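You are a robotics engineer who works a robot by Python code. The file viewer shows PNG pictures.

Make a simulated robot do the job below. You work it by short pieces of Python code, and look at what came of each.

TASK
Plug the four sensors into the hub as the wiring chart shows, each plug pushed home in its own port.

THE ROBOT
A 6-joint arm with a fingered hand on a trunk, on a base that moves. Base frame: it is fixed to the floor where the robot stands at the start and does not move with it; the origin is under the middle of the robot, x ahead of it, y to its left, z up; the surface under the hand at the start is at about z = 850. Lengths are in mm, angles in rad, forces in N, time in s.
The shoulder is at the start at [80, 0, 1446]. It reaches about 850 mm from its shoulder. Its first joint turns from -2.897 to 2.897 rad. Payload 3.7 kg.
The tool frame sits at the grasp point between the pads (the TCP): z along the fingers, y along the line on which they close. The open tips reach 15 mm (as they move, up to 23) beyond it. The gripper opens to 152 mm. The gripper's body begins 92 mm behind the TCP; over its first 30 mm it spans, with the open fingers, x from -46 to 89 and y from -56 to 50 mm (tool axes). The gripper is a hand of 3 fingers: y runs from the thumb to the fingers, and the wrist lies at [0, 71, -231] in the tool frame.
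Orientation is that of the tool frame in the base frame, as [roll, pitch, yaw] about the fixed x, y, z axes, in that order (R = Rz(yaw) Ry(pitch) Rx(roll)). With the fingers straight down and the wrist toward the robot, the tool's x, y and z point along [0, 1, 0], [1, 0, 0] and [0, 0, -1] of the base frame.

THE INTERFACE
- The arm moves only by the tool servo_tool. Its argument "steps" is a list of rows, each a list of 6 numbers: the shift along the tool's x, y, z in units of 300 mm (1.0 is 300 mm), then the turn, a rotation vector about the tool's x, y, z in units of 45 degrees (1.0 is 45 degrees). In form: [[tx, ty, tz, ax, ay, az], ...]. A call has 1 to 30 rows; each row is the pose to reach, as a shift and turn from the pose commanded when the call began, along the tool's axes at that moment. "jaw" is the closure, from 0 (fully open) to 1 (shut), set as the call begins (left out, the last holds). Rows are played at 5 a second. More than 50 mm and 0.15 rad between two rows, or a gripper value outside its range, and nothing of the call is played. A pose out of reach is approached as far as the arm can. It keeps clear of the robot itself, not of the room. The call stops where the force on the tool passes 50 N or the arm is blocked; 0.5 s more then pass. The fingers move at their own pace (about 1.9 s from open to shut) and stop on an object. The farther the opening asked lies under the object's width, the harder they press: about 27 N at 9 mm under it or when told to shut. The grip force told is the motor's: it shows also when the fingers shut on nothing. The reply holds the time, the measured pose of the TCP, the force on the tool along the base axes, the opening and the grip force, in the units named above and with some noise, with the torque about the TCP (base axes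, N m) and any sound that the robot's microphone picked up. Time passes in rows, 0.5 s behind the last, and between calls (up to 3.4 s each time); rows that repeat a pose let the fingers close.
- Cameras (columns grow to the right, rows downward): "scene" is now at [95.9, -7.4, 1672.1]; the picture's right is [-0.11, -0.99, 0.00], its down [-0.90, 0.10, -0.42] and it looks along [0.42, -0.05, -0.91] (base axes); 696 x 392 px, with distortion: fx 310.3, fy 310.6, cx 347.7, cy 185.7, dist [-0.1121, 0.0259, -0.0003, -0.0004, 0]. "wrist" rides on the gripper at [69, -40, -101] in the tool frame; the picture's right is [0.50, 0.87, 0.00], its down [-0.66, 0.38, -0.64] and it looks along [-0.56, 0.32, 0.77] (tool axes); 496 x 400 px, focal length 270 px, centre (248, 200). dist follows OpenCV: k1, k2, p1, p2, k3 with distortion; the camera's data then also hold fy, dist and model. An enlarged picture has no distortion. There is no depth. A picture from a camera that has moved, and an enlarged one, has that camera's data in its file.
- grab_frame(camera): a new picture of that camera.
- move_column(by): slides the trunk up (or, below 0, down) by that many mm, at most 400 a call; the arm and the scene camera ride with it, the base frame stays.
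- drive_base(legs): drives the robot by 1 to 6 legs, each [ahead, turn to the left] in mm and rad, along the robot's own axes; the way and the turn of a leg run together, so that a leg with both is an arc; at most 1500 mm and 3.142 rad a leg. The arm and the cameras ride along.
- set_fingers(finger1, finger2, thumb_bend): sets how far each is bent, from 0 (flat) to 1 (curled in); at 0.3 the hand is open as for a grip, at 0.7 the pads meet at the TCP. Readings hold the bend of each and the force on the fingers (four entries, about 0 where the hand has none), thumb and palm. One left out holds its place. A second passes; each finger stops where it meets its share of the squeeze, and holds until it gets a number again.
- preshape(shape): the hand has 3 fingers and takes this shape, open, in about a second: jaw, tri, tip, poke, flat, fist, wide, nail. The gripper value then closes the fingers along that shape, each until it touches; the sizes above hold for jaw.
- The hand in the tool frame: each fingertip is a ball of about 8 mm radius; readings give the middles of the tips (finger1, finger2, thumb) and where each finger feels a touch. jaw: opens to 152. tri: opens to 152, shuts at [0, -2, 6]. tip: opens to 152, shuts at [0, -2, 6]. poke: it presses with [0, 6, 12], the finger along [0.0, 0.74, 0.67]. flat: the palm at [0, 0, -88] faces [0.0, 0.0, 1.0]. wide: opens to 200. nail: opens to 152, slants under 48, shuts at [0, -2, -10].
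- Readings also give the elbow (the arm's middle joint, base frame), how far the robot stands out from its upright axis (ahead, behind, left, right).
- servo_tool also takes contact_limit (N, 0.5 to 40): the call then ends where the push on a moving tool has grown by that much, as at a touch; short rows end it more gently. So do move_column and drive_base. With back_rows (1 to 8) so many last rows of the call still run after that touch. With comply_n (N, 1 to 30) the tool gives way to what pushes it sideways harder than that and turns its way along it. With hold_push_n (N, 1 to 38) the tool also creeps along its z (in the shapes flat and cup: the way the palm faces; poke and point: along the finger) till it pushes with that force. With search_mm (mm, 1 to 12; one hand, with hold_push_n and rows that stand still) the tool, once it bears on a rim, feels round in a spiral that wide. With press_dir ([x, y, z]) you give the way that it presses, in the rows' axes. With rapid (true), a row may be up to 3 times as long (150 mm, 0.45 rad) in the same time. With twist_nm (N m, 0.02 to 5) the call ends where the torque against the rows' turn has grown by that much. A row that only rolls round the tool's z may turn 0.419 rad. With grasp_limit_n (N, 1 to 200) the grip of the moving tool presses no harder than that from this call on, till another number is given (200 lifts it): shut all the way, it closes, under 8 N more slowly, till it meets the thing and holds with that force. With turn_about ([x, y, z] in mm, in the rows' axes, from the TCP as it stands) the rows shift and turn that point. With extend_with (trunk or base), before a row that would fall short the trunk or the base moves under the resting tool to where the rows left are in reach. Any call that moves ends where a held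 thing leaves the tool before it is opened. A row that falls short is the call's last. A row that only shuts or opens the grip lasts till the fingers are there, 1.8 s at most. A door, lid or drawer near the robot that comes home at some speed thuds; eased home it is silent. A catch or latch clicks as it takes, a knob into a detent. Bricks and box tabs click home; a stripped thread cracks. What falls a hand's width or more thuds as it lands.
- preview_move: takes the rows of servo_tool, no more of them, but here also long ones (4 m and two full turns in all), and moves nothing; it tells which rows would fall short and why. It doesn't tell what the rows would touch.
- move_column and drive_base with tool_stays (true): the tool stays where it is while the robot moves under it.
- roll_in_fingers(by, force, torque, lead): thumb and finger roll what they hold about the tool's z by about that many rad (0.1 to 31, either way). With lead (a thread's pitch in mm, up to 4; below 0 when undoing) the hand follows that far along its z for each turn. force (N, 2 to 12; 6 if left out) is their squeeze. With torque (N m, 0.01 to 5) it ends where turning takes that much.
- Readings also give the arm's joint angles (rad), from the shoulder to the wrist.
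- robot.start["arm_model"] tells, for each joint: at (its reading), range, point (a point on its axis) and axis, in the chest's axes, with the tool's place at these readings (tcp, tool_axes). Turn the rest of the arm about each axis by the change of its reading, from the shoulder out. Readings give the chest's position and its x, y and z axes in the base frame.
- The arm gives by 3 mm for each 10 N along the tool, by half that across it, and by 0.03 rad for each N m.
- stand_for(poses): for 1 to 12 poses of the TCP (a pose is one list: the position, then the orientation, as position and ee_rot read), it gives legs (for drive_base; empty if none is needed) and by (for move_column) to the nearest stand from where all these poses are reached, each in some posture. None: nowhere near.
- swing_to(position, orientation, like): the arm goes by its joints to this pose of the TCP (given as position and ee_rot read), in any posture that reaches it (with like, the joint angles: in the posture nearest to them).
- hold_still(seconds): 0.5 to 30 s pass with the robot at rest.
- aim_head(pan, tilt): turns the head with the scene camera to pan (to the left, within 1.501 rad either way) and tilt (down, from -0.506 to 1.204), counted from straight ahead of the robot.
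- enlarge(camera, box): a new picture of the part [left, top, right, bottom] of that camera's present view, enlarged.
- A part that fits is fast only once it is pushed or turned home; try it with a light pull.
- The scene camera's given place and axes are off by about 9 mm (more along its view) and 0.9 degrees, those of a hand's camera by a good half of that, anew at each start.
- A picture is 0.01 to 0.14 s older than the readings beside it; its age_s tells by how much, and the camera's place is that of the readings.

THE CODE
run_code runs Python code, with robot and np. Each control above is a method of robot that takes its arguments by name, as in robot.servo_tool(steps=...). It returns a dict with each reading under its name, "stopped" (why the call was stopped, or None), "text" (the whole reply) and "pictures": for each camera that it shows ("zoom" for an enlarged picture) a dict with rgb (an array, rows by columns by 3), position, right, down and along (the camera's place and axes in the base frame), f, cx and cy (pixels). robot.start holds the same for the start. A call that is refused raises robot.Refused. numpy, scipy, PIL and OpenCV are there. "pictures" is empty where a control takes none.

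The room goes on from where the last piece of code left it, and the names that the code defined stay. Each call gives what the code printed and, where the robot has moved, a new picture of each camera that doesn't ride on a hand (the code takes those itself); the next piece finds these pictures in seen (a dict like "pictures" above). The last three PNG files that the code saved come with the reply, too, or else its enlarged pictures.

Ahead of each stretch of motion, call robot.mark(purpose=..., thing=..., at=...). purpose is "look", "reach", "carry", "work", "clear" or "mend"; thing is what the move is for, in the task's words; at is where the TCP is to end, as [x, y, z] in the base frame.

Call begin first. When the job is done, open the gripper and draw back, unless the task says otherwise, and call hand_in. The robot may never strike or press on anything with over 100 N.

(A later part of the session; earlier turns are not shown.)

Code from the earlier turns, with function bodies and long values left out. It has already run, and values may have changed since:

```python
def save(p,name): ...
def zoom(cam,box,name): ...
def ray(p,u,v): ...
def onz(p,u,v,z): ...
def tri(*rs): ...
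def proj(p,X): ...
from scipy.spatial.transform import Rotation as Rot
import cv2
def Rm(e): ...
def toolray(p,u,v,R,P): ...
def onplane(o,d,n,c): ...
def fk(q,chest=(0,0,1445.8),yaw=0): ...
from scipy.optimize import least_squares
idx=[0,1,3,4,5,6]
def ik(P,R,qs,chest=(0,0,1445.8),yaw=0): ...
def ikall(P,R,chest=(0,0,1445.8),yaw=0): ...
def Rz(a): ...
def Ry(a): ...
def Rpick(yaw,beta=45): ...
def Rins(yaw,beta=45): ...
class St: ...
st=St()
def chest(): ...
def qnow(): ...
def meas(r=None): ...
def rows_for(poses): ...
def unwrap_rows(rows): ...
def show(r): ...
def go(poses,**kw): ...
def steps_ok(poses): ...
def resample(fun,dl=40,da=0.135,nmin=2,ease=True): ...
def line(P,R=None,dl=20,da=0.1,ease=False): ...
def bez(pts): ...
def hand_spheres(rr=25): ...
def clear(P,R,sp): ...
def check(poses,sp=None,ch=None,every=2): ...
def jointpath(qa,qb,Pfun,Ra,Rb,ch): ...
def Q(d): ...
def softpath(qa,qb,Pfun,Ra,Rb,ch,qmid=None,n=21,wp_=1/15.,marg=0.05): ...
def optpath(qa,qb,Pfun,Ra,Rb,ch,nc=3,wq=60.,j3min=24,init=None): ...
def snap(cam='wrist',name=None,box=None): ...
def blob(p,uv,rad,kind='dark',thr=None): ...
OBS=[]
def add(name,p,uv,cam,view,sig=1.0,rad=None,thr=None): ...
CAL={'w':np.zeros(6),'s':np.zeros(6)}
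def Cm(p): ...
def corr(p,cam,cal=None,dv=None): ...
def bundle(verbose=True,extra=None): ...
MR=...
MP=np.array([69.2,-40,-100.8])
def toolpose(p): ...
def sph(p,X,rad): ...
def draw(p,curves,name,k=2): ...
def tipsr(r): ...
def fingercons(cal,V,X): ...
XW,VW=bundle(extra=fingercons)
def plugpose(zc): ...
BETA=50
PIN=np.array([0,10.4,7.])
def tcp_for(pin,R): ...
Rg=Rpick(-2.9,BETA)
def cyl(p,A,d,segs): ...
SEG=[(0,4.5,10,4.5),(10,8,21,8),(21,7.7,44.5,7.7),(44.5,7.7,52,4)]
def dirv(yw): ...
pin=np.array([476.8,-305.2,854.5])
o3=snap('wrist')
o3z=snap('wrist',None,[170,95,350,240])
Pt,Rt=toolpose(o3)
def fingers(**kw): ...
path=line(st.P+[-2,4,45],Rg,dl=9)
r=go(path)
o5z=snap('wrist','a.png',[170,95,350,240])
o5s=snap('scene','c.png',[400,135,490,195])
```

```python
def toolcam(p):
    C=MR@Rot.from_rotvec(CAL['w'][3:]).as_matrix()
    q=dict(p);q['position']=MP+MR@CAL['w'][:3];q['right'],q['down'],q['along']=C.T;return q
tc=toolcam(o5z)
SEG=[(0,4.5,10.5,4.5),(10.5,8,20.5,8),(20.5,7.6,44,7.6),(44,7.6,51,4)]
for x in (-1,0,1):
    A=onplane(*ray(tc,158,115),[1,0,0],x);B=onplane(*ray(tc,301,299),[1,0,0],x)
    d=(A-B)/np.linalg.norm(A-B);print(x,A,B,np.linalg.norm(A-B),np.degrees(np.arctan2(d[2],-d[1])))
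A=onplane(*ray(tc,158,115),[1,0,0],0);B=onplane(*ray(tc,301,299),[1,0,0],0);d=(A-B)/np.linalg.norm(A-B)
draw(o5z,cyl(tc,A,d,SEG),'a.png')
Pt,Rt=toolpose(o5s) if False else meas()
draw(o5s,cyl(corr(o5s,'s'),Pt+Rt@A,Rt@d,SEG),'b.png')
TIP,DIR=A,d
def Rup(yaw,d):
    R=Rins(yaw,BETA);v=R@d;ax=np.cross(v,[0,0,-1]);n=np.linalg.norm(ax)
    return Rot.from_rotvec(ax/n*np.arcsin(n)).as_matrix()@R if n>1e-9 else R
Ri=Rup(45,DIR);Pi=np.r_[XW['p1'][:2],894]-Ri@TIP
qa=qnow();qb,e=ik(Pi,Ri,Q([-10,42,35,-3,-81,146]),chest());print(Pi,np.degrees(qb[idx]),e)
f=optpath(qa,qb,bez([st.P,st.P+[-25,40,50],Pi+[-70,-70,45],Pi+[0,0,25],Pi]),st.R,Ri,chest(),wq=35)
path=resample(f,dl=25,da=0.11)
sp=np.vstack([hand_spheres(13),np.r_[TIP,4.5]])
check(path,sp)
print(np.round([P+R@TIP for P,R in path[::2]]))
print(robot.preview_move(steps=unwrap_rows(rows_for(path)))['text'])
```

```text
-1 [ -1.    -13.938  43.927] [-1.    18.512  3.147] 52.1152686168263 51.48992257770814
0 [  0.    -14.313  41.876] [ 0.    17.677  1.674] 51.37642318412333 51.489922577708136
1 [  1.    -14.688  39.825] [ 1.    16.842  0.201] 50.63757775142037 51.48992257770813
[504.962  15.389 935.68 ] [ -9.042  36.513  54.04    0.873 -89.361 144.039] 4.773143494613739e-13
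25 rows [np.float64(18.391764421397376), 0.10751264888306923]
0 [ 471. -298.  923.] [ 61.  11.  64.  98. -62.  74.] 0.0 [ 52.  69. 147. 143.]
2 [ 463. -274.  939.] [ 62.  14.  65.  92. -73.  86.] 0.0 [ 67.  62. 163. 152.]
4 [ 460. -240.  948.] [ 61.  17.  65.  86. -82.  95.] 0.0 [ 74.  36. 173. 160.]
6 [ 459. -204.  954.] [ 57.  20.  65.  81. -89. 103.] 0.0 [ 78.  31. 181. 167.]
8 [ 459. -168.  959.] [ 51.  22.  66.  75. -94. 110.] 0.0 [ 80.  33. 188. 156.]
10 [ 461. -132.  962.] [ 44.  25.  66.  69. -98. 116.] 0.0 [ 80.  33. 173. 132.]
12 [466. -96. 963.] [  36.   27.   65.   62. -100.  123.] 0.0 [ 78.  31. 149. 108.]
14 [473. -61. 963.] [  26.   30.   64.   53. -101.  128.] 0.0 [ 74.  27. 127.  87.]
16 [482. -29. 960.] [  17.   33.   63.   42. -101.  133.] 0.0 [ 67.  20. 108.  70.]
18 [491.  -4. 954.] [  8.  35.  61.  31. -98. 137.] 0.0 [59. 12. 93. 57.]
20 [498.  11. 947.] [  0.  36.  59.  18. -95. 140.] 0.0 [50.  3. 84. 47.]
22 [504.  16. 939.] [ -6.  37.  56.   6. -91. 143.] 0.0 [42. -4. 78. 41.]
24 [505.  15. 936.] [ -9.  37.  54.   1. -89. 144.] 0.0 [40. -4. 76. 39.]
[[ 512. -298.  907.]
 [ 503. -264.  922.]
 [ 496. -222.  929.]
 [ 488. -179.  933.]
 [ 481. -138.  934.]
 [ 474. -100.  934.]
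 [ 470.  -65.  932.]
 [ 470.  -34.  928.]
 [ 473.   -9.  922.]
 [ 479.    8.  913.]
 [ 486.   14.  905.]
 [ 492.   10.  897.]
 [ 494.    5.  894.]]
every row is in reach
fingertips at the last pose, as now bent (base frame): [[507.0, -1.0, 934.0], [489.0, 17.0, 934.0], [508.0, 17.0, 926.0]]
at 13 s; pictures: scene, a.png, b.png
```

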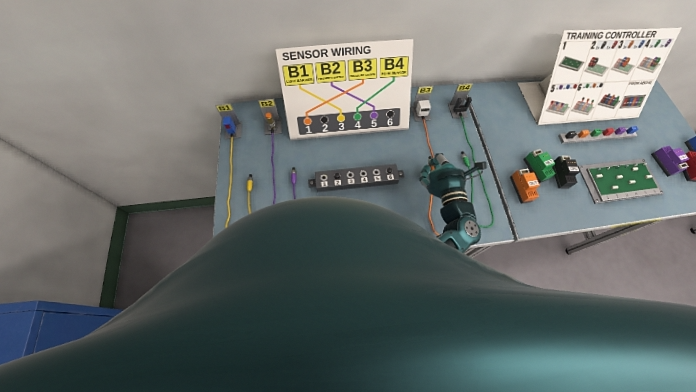

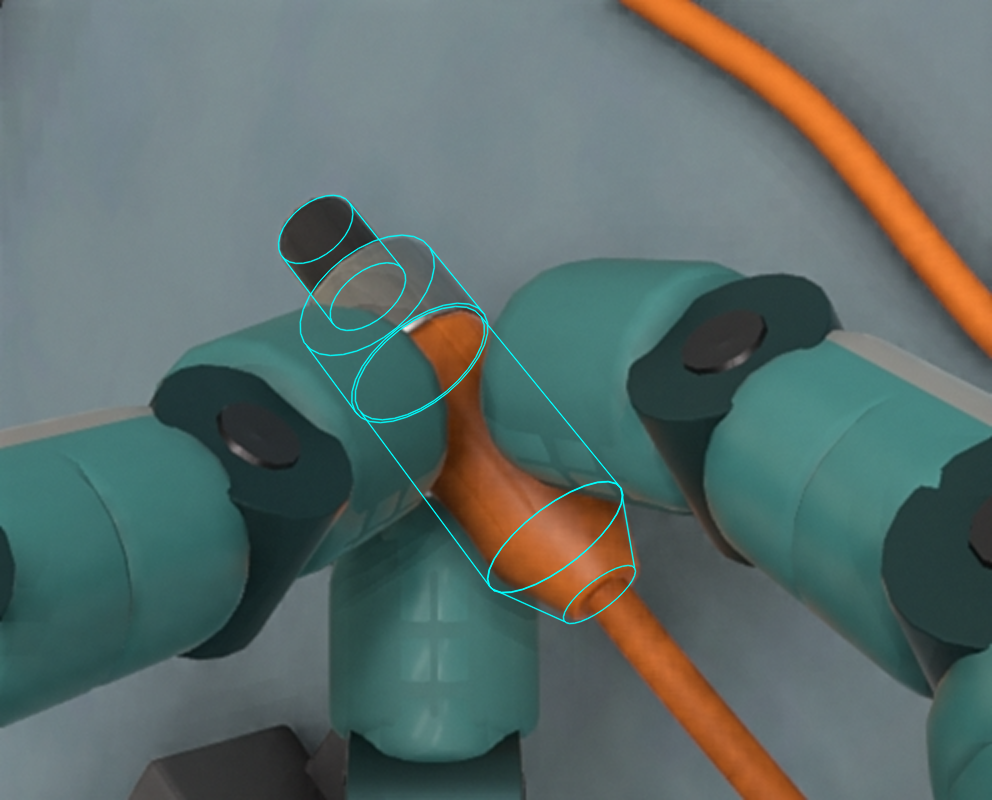

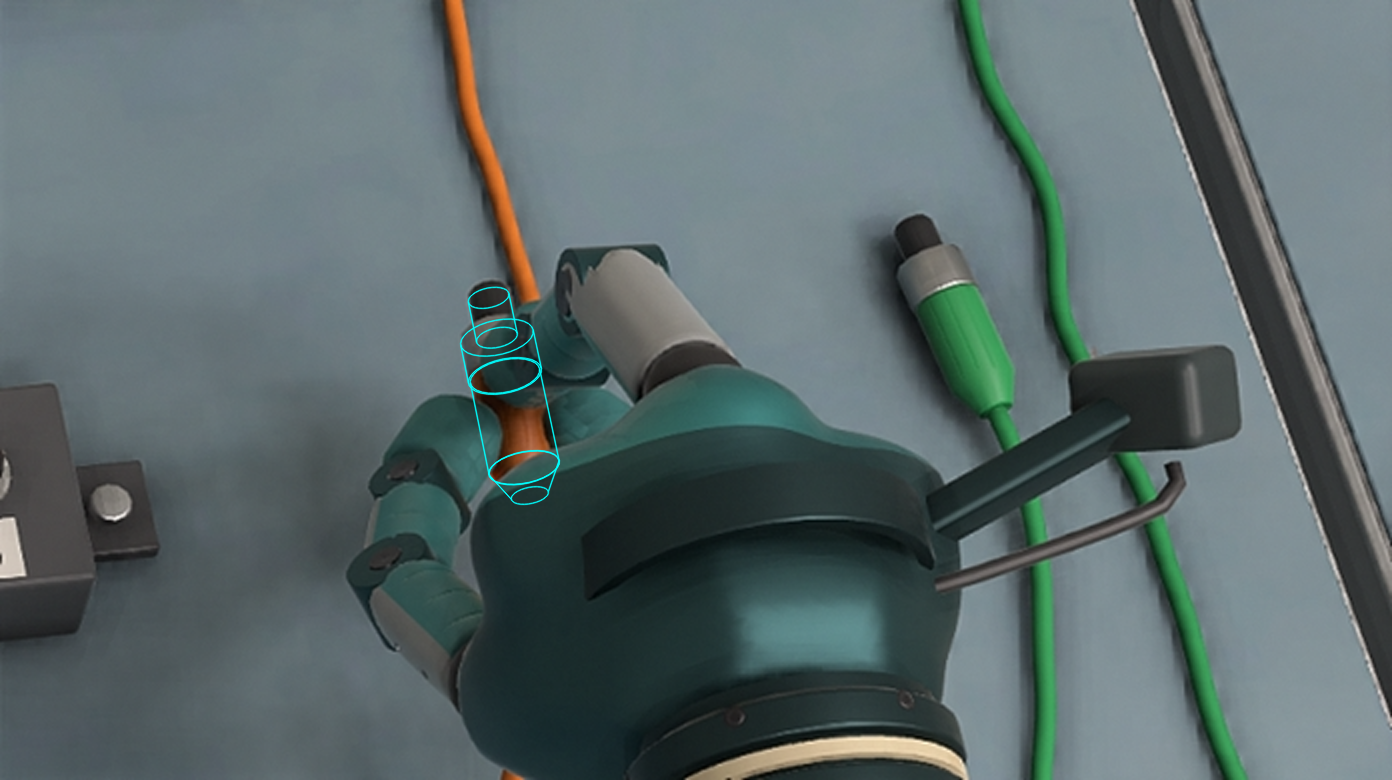

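```python
r=go(path+[path[-1]])
o6=snap('wrist','b.png');o6z=snap('wrist','a.png',[170,75,350,220])
o6s=snap('scene','c.png',[290,140,380,205])
```

```text
t 18.4 | stopped None | position [506.0, 15.3, 935.6] | ee_rot [2.471, 0.001, -0.788] | ft_force [-0.2, 0.4, -1.1] | torque [0.01, -0.03, 0.0] | gripper_width 4.6 | finger_force 7.5 | bend [0.66, 0.66, 0.7] | finger forces [7.6, 7.6, 0.1, 0.0, 0.0, 0.1] | fingertips [[11.2, 6.9, 7.5], [-13.3, 6.7, 7.8], [-0.4, -7.4, 5.5]] | q [ -9.  37.  54.   1. -89. 144.] chest [0.2, 0.4, 1445.2]
   touch [[7.0, 7.3, 9.6], [-8.1, 8.6, 8.4], None]
   joints allow a turn about the tool's z of [0.524, -0.524]
at 18 s; pictures: scene, b.png, a.png, c.png
```

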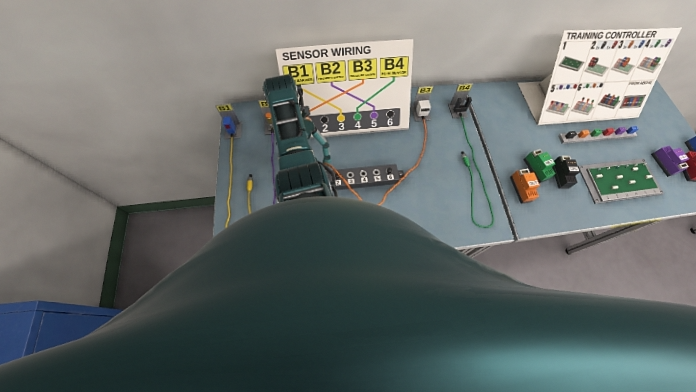

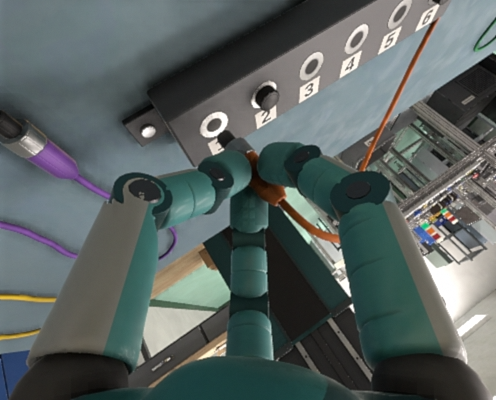

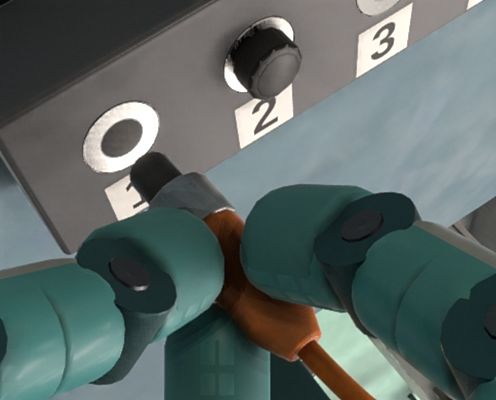

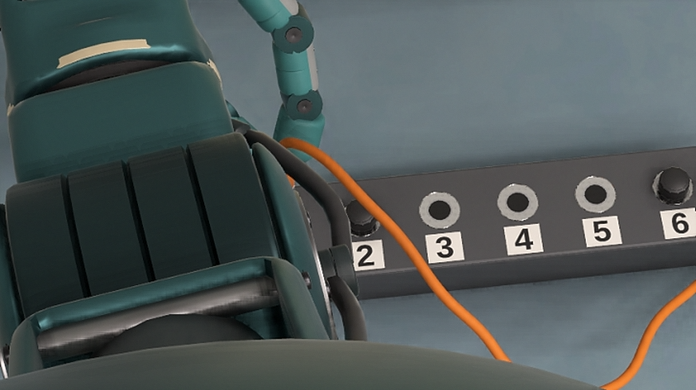

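```python
o6t=snap('wrist','a.png',[185,100,268,167])
o6h=snap('wrist',None,[285,0,430,100])
def ringfit(p,uv,rad):
    # centre of the dark hole by the dark-to-bright edge along rays, ellipse fit
    g=cv2.GaussianBlur(np.asarray(p['rgb']).astype(np.float32).mean(2),(0,0),1.0)
    from scipy.ndimage import map_coordinates as mc
    pts=[]
    for t in np.linspace(0,2*np.pi,72,endpoint=False):
        s=np.arange(2,rad,0.25);v=mc(g,[uv[1]+s*np.sin(t),uv[0]+s*np.cos(t)],order=1,mode='nearest');dv=np.gradient(v)
        i=np.argmax(dv>0.6*dv.max());j=i+np.argmax(dv[i:i+10]);
        if dv.max()>1.5: pts.append((uv[0]+s[j]*np.cos(t),uv[1]+s[j]*np.sin(t)))
    pts=np.array(pts,np.float32)
    for _ in range(3):
        (cx,cy),(w,h),an=cv2.fitEllipse(pts);c,s_=np.cos(np.radians(an)),np.sin(np.radians(an))
        d=pts-[cx,cy];rr=np.hypot((d[:,0]*c+d[:,1]*s_)/(w/2),(-d[:,0]*s_+d[:,1]*c)/(h/2));e=np.abs(rr-1)
        pts=pts[e<=max(np.percentile(e,85),0.02)]
    return np.array([cx,cy]),pts
def addport(k,p,view,sig=1.0):
    pc=corr(p,'w' if view[0]=='w' else 's');X=XW['p%d'%k];uv=proj(pc,X);sc_=p['f']/((X-pc['position'])@pc['along'])
    c,pts=ringfit(p,uv,8*sc_);c,pts=ringfit(p,c,7.5*sc_)
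    W=np.array([onz(pc,u+.5,v+.5,X[2]) for u,v in pts])[:,:2]
    sol=np.linalg.lstsq(np.c_[2*W,np.ones(len(W))],(W**2).sum(1),rcond=None)[0];cc=sol[:2];rad=np.sqrt(sol[2]+cc@cc)
    uv2=proj(pc,np.r_[cc,X[2]]);print('port',k,'pred',uv,'found',uv2,'xy',cc,'dia',2*rad)
    OBS.append(dict(name='p%d'%k,p=p,uv=uv2,cam=view[0],view=view,sig=sig));return cc
addport(1,o6t,'w6',1.5)
for k in (3,4,5): addport(k,o6h,'w6',1.0)
save(o6h,'b.png')
```

```text
port 1 pred [162.345 120.71 ] found [175.178 150.34 ] xy [489.616   4.699] dia 10.79711610167047
port 3 pred [ 92.37  206.702] found [ 91.373 228.656] xy [489.804 -70.705] dia 10.441854036146516
port 4 pred [251.264 112.356] found [245.233 136.006] xy [ 490.02  -108.106] dia 10.541884540404258
port 5 pred [403.206  21.705] found [392.561  48.119] xy [ 490.055 -145.641] dia 10.435695462888779
at 18 s; pictures: a.png, b.png
```

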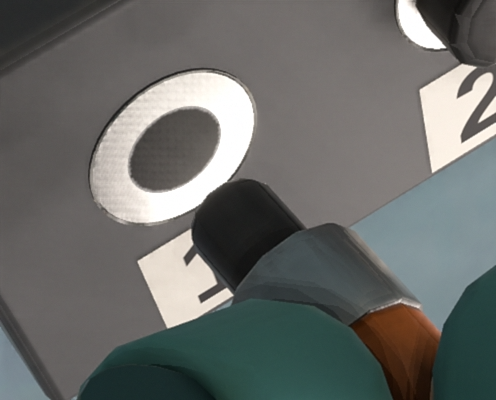

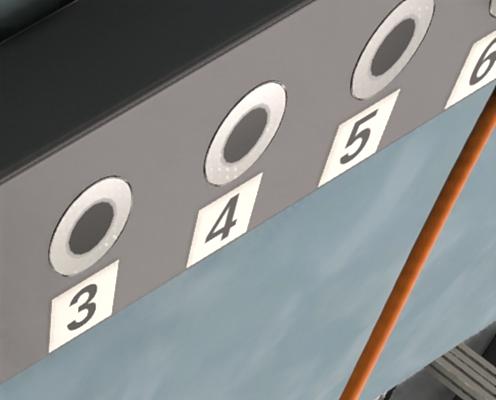

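```python
def bundle(verbose=True,extra=None):
    names=sorted({o['name'] for o in OBS});views=sorted({o['view'] for o in OBS})
    X0=[tri(*[ray(corr(o['p'],o['cam']),*o['uv']) for o in OBS if o['name']==n])[0] for n in names]
    def un(x):
        cal={'w':x[:6],'s':x[6:12]};V=dict(zip(views,x[12:12+6*len(views)].reshape(-1,6)))
        X=dict(zip(names,x[12+6*len(views):].reshape(-1,3)));return cal,V,X
    def g(x):
        cal,V,X=un(x);res=[]
        for o in OBS: res+=list((proj(corr(o['p'],o['cam'],cal,V[o['view']]),X[o['name']])-o['uv'])/o['sig'])
        res+=list(cal['w']/np.array([3,3,3,.006,.006,.006]))+list(cal['s']/np.array([5,5,8,.01,.01,.01]))
        for v in views: res+=list(V[v]/(np.array([.8,.8,.8,.002,.002,.002]) if v[0]=='w' else np.array([.3,.3,.3,.0004,.0004,.0004])))
        zs=[X[k][2] for k in ('p1','p3','p4','p5')];res+=[(z-np.mean(zs))/0.05 for z in zs]
        res+=list((X['p3']*2-X['p1']-(2*X['p4']-X['p5'])*2+X['p3']*3-2*X['p4']+ (2*X['p4']-X['p5'])*2-2*X['p3'])*0)
        res+=list((X['p3']+X['p5']-2*X['p4'])/0.1)+list((X['p1']+X['p5']-2*X['p3'])/0.1)
        res+=[(X['otip'][2]-858)/1.0,(X['ptip'][2]-858)/1.5]
        if extra: res+=list(extra(cal,V,X))
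        return np.array(res)
    x0=np.r_[CAL['w'],CAL['s'],np.zeros(6*len(views)),np.ravel(X0)]
    s=least_squares(g,x0,x_scale='jac');cal,V,X=un(s.x);CAL.update(cal)
    cov=np.linalg.inv(s.jac.T@s.jac);sd=np.sqrt(np.diag(cov))
    if verbose:
        print('cost',2*s.cost,len(s.fun)-len(x0));print('w',cal['w'][:3],np.degrees(cal['w'][3:]),sd[:3]);print('s',cal['s'][:3],np.degrees(cal['s'][3:]),sd[6:9])
        for i,n in enumerate(names):
            if n[0]!='c': print(n,X[n],sd[12+6*len(views)+3*i:][:3])
        for v in views: print(v,V[v][:3],np.degrees(V[v][3:]))
        print([ (o['name'],o['view'],np.round(s.fun[2*i:2*i+2],1).tolist()) for i,o in enumerate(OBS) if np.abs(s.fun[2*i:2*i+2]).max()>1.5])
    return X,V
XW,VW=bundle(extra=fingercons)
def truetool(p,view):
    pc=corr(p,'w',dv=VW[view]);tc=toolcam(p);U,_,Vt=np.linalg.svd(Cm(pc)@Cm(tc).T);R=U@Vt
    return pc['position']-R@tc['position'],R
Pt,Rt=truetool(o6t,'w6');print('tool',Pt,'cmd',st.P,'read',meas()[0],np.degrees(Rot.from_matrix(Rt@st.R.T).as_rotvec()))
tc=toolcam(o6z)
A=onplane(*ray(tc,154.5,170),[1,0,0],0);B=onplane(*ray(tc,307,350),[1,0,0],0);d=(A-B)/np.linalg.norm(A-B)
print(A,B,np.linalg.norm(A-B),np.degrees(np.arctan2(d[2],-d[1])),'world tip',Pt+Rt@A,Rt@d)
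draw(o6z,cyl(tc,A,d,SEG),'a.png');draw(o6t,cyl(toolcam(o6t),A,d,SEG),'b.png')
```

```text
cost 26.27679078610163 61
w [-0.417  0.014 -0.935] [-0.201 -0.003  0.009] [0.401 0.526 0.485]
s [1.301 1.857 9.796] [-0.089  0.615 -0.123] [3.873 3.724 3.215]
otip [ 514.285 -306.651  857.818] [1.023 0.952 0.907]
p1 [493.476   4.614 877.967] [0.641 0.574 0.666]
p3 [493.648 -70.302 877.966] [0.585 0.559 0.665]
p4 [ 493.725 -107.758  877.962] [0.585 0.596 0.665]
p5 [ 493.804 -145.221  877.964] [0.603 0.657 0.665]
ptip [544.012  90.201 856.122] [1.385 1.781 1.106]
s0 [0.003 0.032 0.005] [-0.003  0.001 -0.   ]
s1 [ 0.001 -0.025  0.008] [0.003 0.    0.   ]
w0 [-0.738  0.464  0.042] [-0.021 -0.044 -0.023]
w1 [ 0.137  1.496 -0.288] [-0.162 -0.026 -0.018]
w6 [-0.085 -0.664 -1.525] [0.11  0.053 0.   ]
[]
tool [508.599  14.131 936.02 ] cmd [504.962  15.389 935.68 ] read [506.   15.3 935.6] [ 0.078 -0.078  0.027]
[  0.    -15.162  41.555] [ 0.    19.212  3.593] 51.21306161402372 47.839537101092894 world tip [498.754   4.277 894.035] [ 0.046  0.046 -0.998]
at 18 s; pictures: a.png, b.png
```

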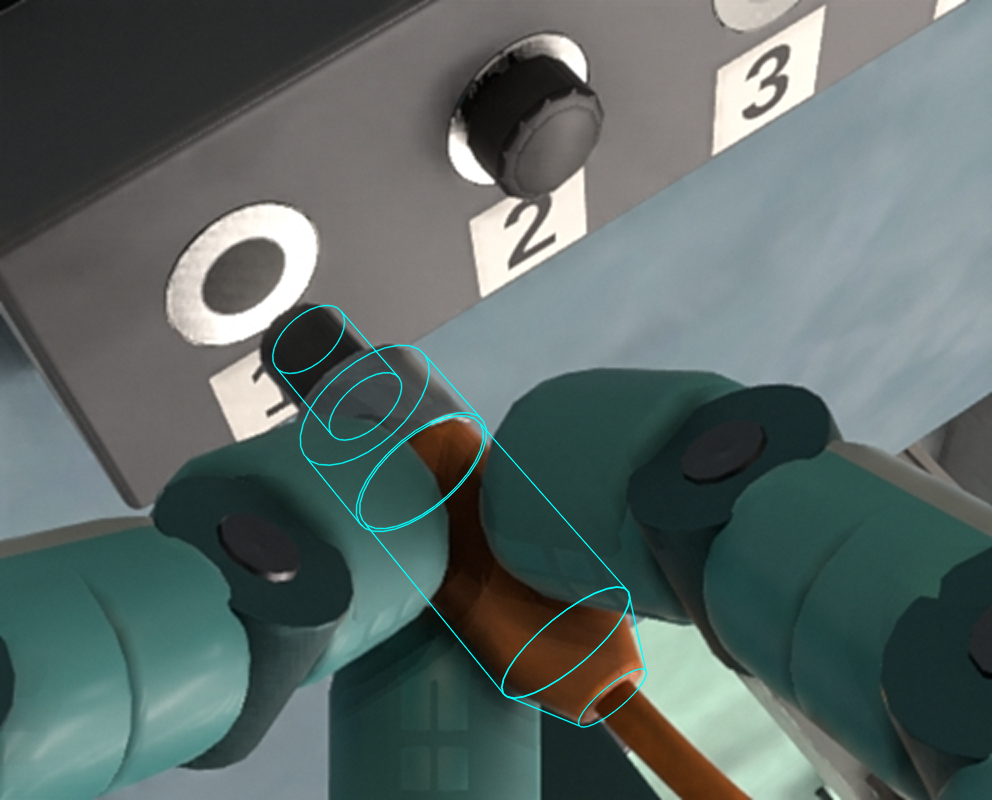

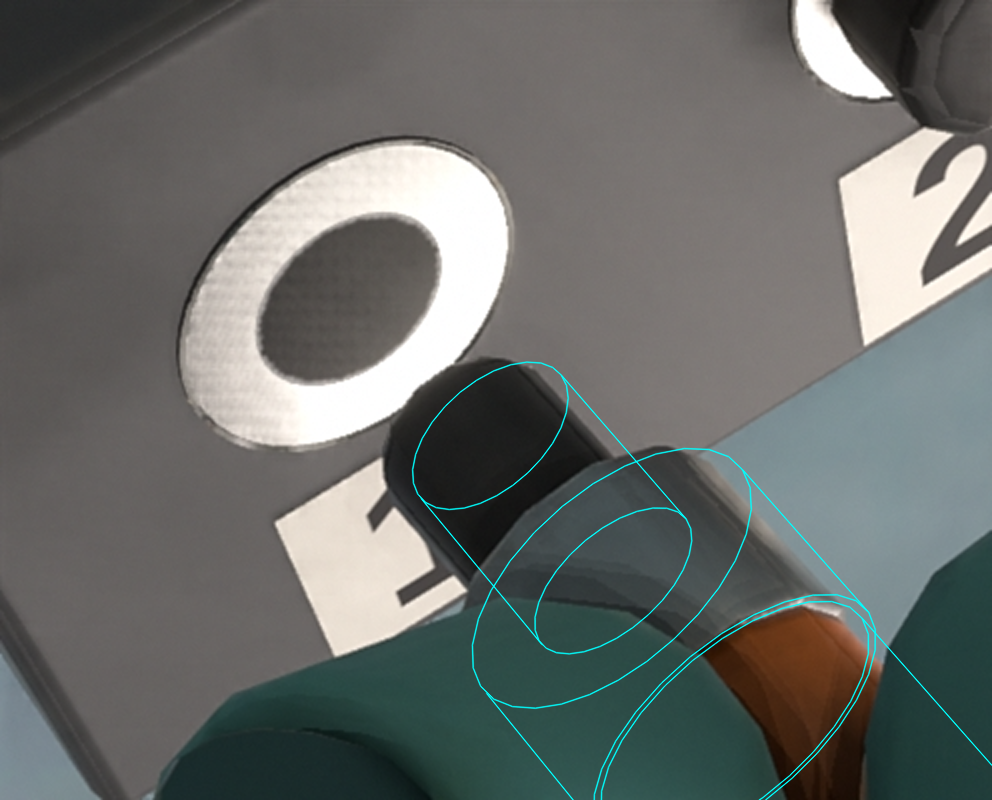

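```python
A=onplane(*ray(toolcam(o6t),234,219.5),[1,0,0],0);B=onplane(*ray(toolcam(o6z),305.5,349),[1,0,0],0);d=(A-B)/np.linalg.norm(A-B)
print(A,B,np.linalg.norm(A-B),np.degrees(np.arctan2(d[2],-d[1])),'world tip',Pt+Rt@A,Rt@d)
SEG=[(0,4.55,10.5,4.55),(10.5,8,20.5,8),(20.5,7.6,44,7.6),(44,7.6,51,4)]
draw(o6t,cyl(toolcam(o6t),A,d,SEG),'c.png')
def align(Pt,Rt,A,d,target):
    v=Rt@d;ax=np.cross(v,[0,0,-1]);n=np.linalg.norm(ax);dR=Rot.from_rotvec(ax/n*np.arcsin(n)).as_matrix()
    Pn=np.array(target)-dR@Rt@A
    return st.P+(Pn-Pt),dR@st.R
Pn,Rn=align(Pt,Rt,A,d,XW['p1']+[0,0,4]);print(Pn-st.P)
path=line(Pn,Rn,dl=4,da=0.03);path.append(path[-1])
r=go(path)
o7t=snap('wrist','a.png',[185,100,268,167]);o7z=snap('wrist','b.png',[170,75,350,220]);o7h=snap('wrist',None,[285,0,440,125])
```

```text
[  0.    -16.311  40.223] [ 0.    18.886  3.688] 50.730775233371844 46.068704552537596 world tip [499.975   5.499 894.366] [ 0.068  0.068 -0.995]
[ -3.701   1.915 -13.77 ]
t 19.6 | stopped None | position [503.5, 16.6, 923.2] | ee_rot [2.368, 0.002, -0.79] | ft_force [-0.7, -0.6, -0.5] | torque [0.01, -0.01, 0.0] | gripper_width 4.6 | finger_force 7.3 | bend [0.66, 0.66, 0.7] | finger forces [7.6, 7.7, 0.0, 0.0, 0.0, 0.0] | fingertips [[11.2, 6.9, 7.5], [-13.3, 6.7, 7.8], [-0.4, -7.4, 5.5]] | q [-11.  43.  36.  -2. -83. 146.] chest [0.7, 0.7, 1445.2]
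   touch [[6.5, 7.4, 8.3], [-6.5, 7.9, 8.7], None]
   joints allow a turn about the tool's z of [0.349, -0.175]
at 20 s; pictures: scene, c.png, a.png, b.png
```

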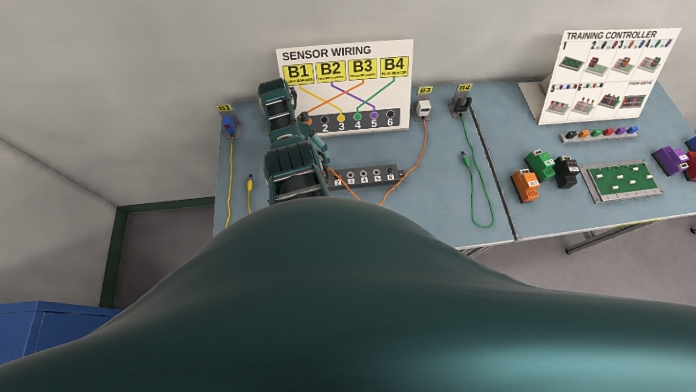

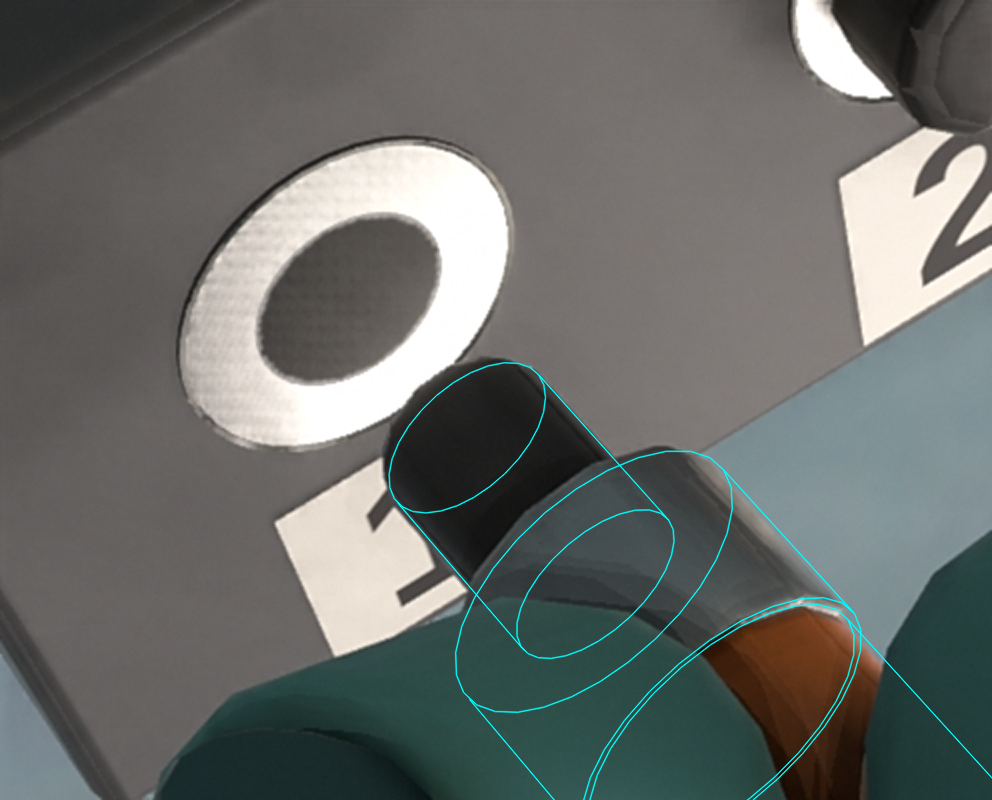

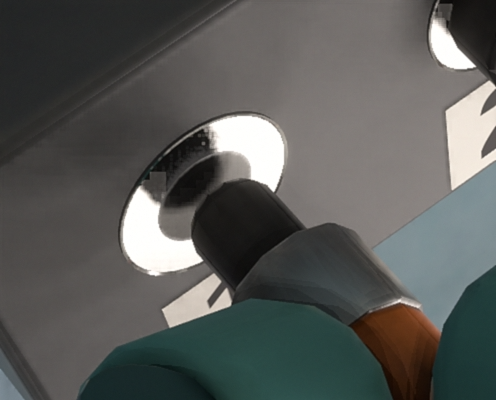

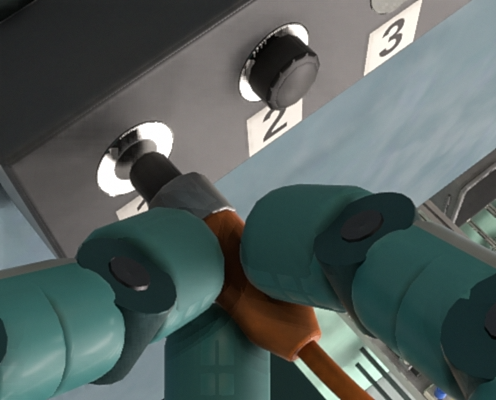

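```python
pc=corr(o7t,'w');lat=(-0.75*pc['right']+0.66*pc['down']);print(lat);lat[2]=0
robot.mark(purpose='work',thing='press orange plug into port 1',at=(st.P+[0,0,-15]).round().tolist())
Pa=st.P+0.5*lat
path=[(Pa+[0,0,-1.5*i],st.R) for i in range(1,12)]
r=go(path,contact_limit=5)
o8t=snap('wrist','a.png',[185,100,268,167]);o8z=snap('wrist','b.png',[170,75,350,220])
```

```text
[-0.159  0.986  0.028]
t 21.5 | stopped stopped in row 7: the force on the tool changed by as much as was asked; the commanded pose now lies on the row's line, as far along as the tool got | position [500.9, 17.5, 915.4] | ee_rot [2.372, 0.0, -0.786] | ft_force [0.8, 0.3, -1.0] | torque [-0.02, 0.05, 0.0] | gripper_width 4.6 | finger_force 7.7 | bend [0.66, 0.66, 0.7] | finger forces [7.8, 7.4, 0.0, 0.1, 0.0, 0.0] | fingertips [[11.2, 6.9, 7.5], [-11.3, 7.3, 7.7], [-0.4, -7.4, 5.5]] | q [-11.  44.  34.  -2. -81. 146.] chest [0.3, 0.4, 1445.1]
   touch [[7.3, 7.6, 9.6], [-7.2, 7.9, 8.8], None]
   joints allow a turn about the tool's z of [0.349, -0.175]
   stopped in row 7 the force on the tool changed by as much as was asked; the commanded pose now lies on the row's line, as far along as the tool got
at 22 s; pictures: scene, a.png, b.png
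```

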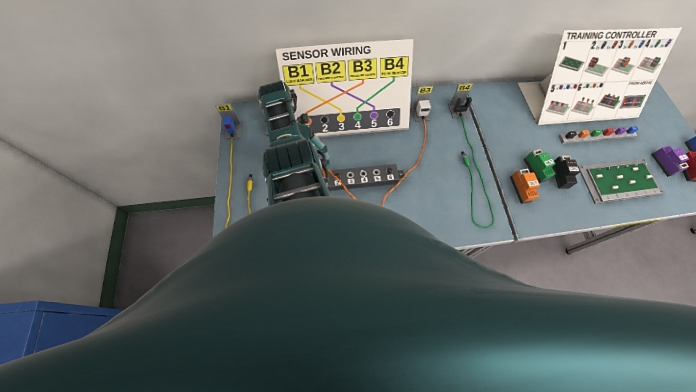

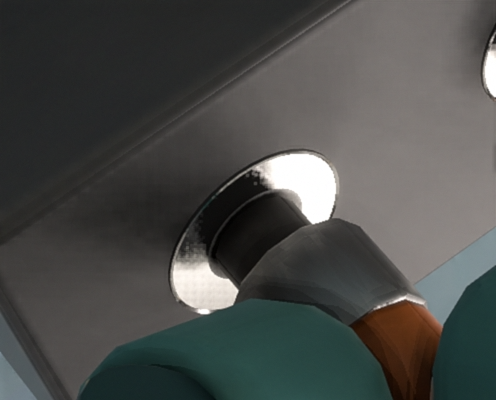

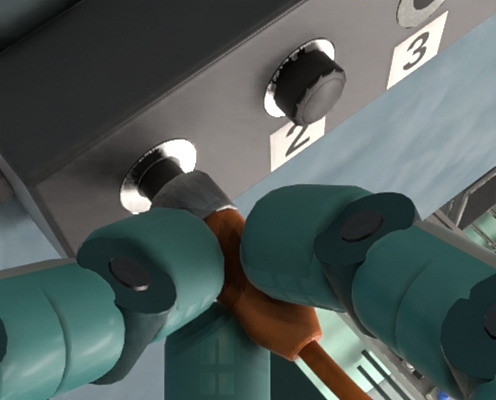

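```python
Pa=np.array([Pa[0],Pa[1],915.2]);st.R=Rn;st.P=Pa.copy()
path=[(Pa+[0,0,-1.2*i],st.R) for i in range(1,11)]
r=go(path,contact_limit=16)
print(r['text'][-400:])
o9t=snap('wrist','a.png',[185,100,268,167]);o9z=snap('wrist','b.png',[170,75,350,220])
```

```text
t 23.9 | stopped None | position [503.3, 18.9, 905.9] | ee_rot [2.37, 0.0, -0.786] | ft_force [0.8, 0.5, 6.8] | torque [-0.04, 0.08, -0.02] | gripper_width 3.2 | finger_force 7.9 | bend [0.67, 0.67, 0.7] | finger forces [7.7, 7.8, 0.0, 0.1, 0.0, 0.0] | fingertips [[11.4, 6.4, 8.1], [-10.7, 6.3, 7.5], [-0.4, -7.4, 5.5]] | q [-11.  48.  22.  -3. -74. 147.] chest [-0.3, 0.1, 1443.9]
   touch [[6.2, 10.5, 14.1], [-7.0, 10.2, 15.4], None]
   joints allow a turn about the tool's z of [0.349, 0.0]
6, 0.0, 0.384, -0.044, -1.283, 2.56]
elbow: [352.1, 50.4, 1242.7]
joints allow a turn about the tool's z of: [0.349, 0.0]
trunk travel left (down, up): [-806.0, 34.0]
robot x, y, heading: [0.3, 1.6, -0.002]
stands out: [659.0, 268.0, 304.0, 304.0]
chest position: [-0.3, 0.1, 1443.9]
chest axes: [[1.0, 0.0001, 0.0005], [-0.0001, 1.0, -0.0002], [-0.0005, 0.0002, 1.0]]
head pan, tilt: [-0.112, 1.133]
at 24 s; pictures: scene, a.png, b.png
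```

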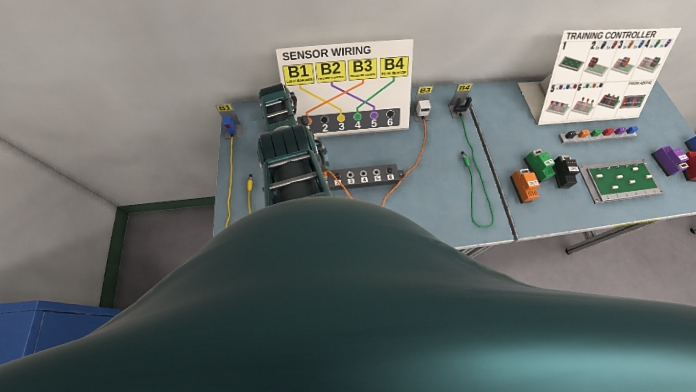

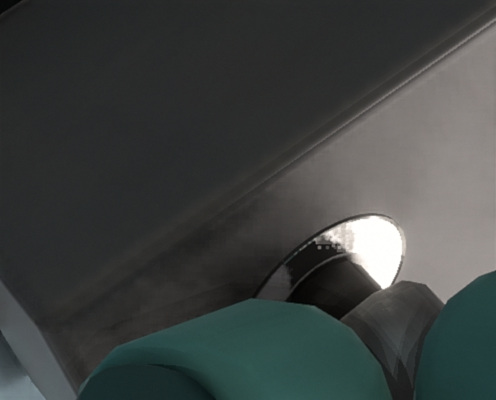

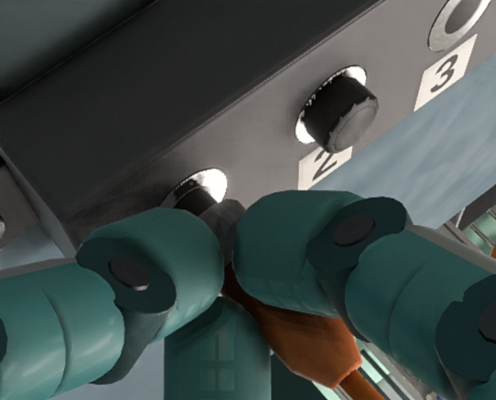

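```python
o9=snap('wrist','a.png');o9r=snap('wrist','b.png',[215,125,330,235]);o9s=snap('scene','c.png',[305,145,365,195])
def outer(p,name=None):
    pass
for p,uv,tipuv,nut in ((o7t,(203,193),(233,218.5),None),(o8t,(254,230),None,None),(o9t,(328,292),None,None)):
    Pc,Rc=toolpose(p);o,dd=ray(toolcam(p),*uv)
    # port in the tool frame, from the ray and the height of the tool
    X=onz(corr(p,'w'),*uv,878);print('port seen at',X,'tool',Pc,'read',p['P'],'port in tool',Rc.T@(X-Pc), 'on x=0',onplane(o,dd,[1,0,0],0))
print('rear now',onplane(*ray(toolcam(o9z),346,381),[1,0,0],0),'before',onplane(*ray(toolcam(o8z),305.5,349),[1,0,0],0))
```

```text
port seen at [492.445   6.122 878.   ] tool [503.861  17.011 922.43 ] read [503.5  16.6 923.2] port in tool [ -0.27  -19.719  42.825] on x=0 [  0.    -19.799  42.268]
port seen at [489.774   4.917 878.   ] tool [502.788  17.486 917.042] read [500.9  17.5 915.4] port in tool [ -0.256 -14.051  40.672] on x=0 [  0.    -14.152  40.169]
port seen at [489.712   3.987 878.   ] tool [503.034  18.201 906.879] read [503.3  18.9 905.9] port in tool [ 0.651 -6.221 34.27 ] on x=0 [ 0.    -5.89  35.548]
rear now [ 0.    27.499 -0.398] before [ 0.    18.886  3.688]
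at 24 s; pictures: a.png, b.png, c.png
```

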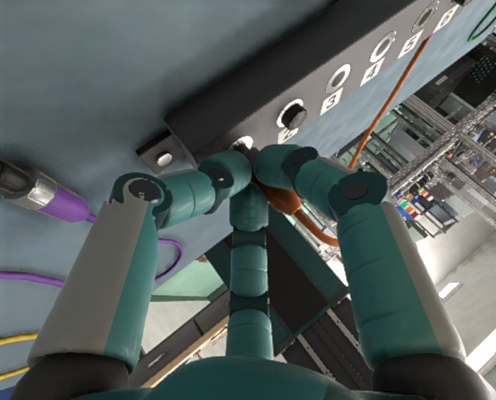

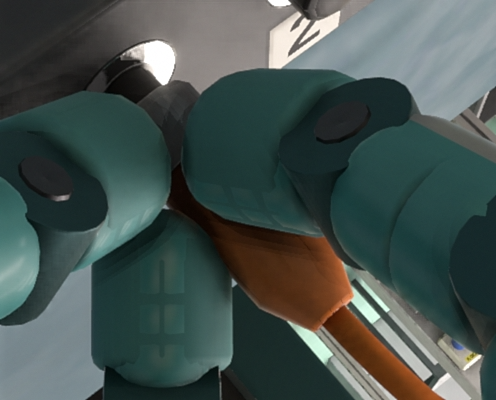

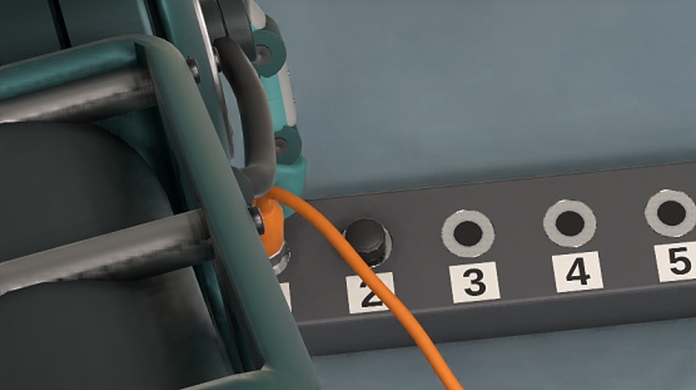

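```python
robot.mark(purpose='mend',thing='orange plug slipped in the fingers at port 1',at=(st.P+[0,0,4.5]).round().tolist())
Pa=st.P.copy()
path=[(Pa+[0,0,z],st.R) for z in (1.5,3,4.5,4.5,4.5,4.5,4.5)]
r=go(path)
o10t=snap('wrist','a.png',[185,100,268,167]);o10r=snap('wrist','b.png',[215,125,330,235]);o10s=snap('scene','c.png',[305,145,365,195])
```

```text
t 25.4 | stopped None | position [502.1, 19.0, 907.4] | ee_rot [2.375, 0.001, -0.787] | ft_force [2.6, 1.9, -2.8] | torque [0.05, -0.04, 0.0] | gripper_width 3.2 | finger_force 8.6 | bend [0.67, 0.67, 0.7] | finger forces [8.6, 8.2, 0.1, 0.1, 0.1, 0.0] | fingertips [[11.4, 6.4, 8.1], [-10.7, 6.3, 7.5], [-0.4, -7.4, 5.5]] | q [-11.  45.  28.  -2. -77. 146.] chest [1.3, 0.3, 1445.5]
   mean force [1.97, 1.54, -3.22]
   touch [[7.5, 10.3, 14.0], [-7.5, 9.9, 15.3], None]
   joints allow a turn about the tool's z of [0.349, 0.0]
at 25 s; pictures: scene, a.png, b.png, c.png
```

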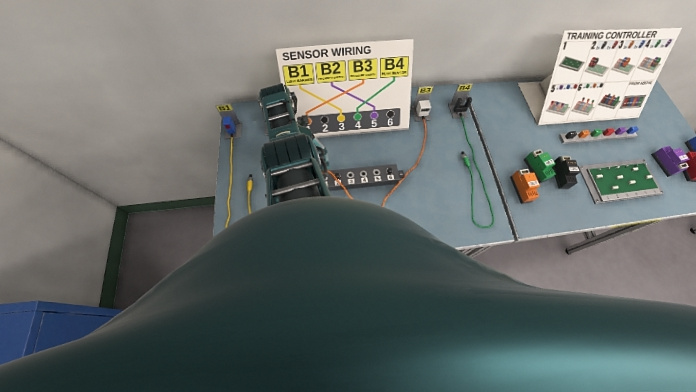

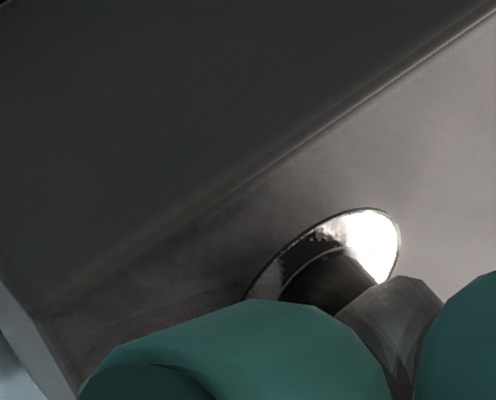

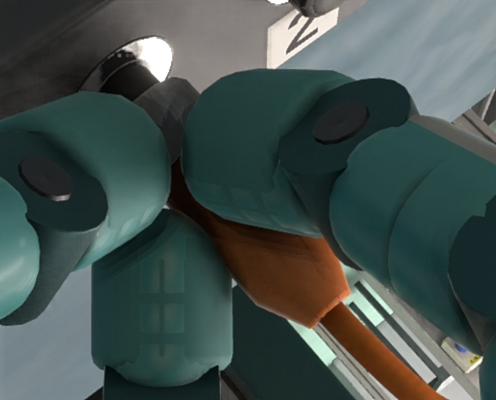

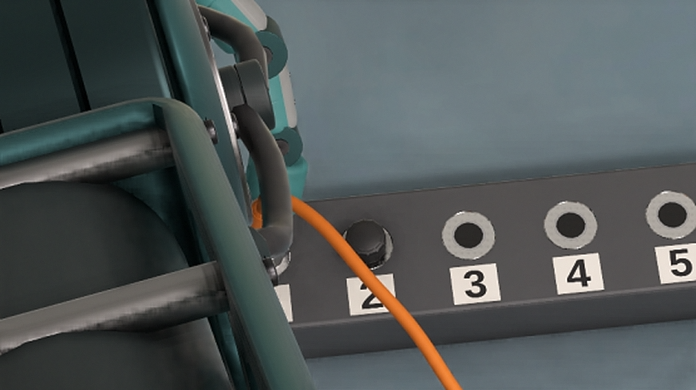

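```python
o10=snap('wrist');o10h=snap('wrist',None,[280,0,460,145]);o10s2=snap('scene',None,[312,158,352,188])
def pnp(pics,ks):
    # shift of the camera that best fits the ports seen
    obs=[]
    for p,k in zip(pics,ks):
        n0=len(OBS);addport(k,p,'w_');obs.append(OBS.pop())
    def g(x):
        res=[]
        for o in obs:
            pc=corr(o['p'],'w',dv=x);res+=list((proj(pc,XW[o['name']])-o['uv'])/0.6)
        return np.r_[res,x/np.array([1.5,1.5,1.5,.002,.002,.002])]
    s=least_squares(g,np.zeros(6),x_scale='jac');print('pnp',s.x[:3],np.degrees(s.x[3:]),s.cost);return s.x
dv=pnp([o10h]*3,[3,4,5]);VW['w10']=dv
Pt,Rt=truetool(o10h,'w10');print('tool',Pt,'port in tool',Rt.T@(XW['p1']-Pt))
pc=corr(o10r,'w',dv=dv)
cur=cyl(pc,XW['p1']+[0,0,-3.3],[0,0,-1],SEG);draw(o10r,cur,'a.png')
ps=corr(o9s,'s',dv=VW['s1']);off=np.mean([np.array(u)-proj(ps,XW[k]) for k,u in (('p3',(468.5,235.5)),('p4',(569.5,223.5)),('p5',(670.5,212)))],0);print(off)
draw(o9s,[(np.array(c)+off,col) for c,col in cyl(ps,XW['p1']+[0,0,-3.3],[0,0,-1],SEG)],'b.png')
save(o10s2,'c.png')
```

```text
port 3 pred [162.938 206.504] found [159.15  217.305] xy [490.762 -70.064] dia 10.587159582389997
port 4 pred [288.742 117.798] found [282.243 130.138] xy [ 490.883 -107.235] dia 10.63527298705862
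port 5 pred [406.89   34.513] found [399.512  47.597] xy [ 490.825 -145.027] dia 9.970627556742386
pnp [ 0.007 -1.119 -2.354] [ 0.052  0.033 -0.013] 2.4694126603896627
tool [505.915  17.703 907.012] port in tool [ 0.478 -7.148 33.441]
[-0.061 -0.062]
at 25 s; pictures: a.png, b.png, c.png
```

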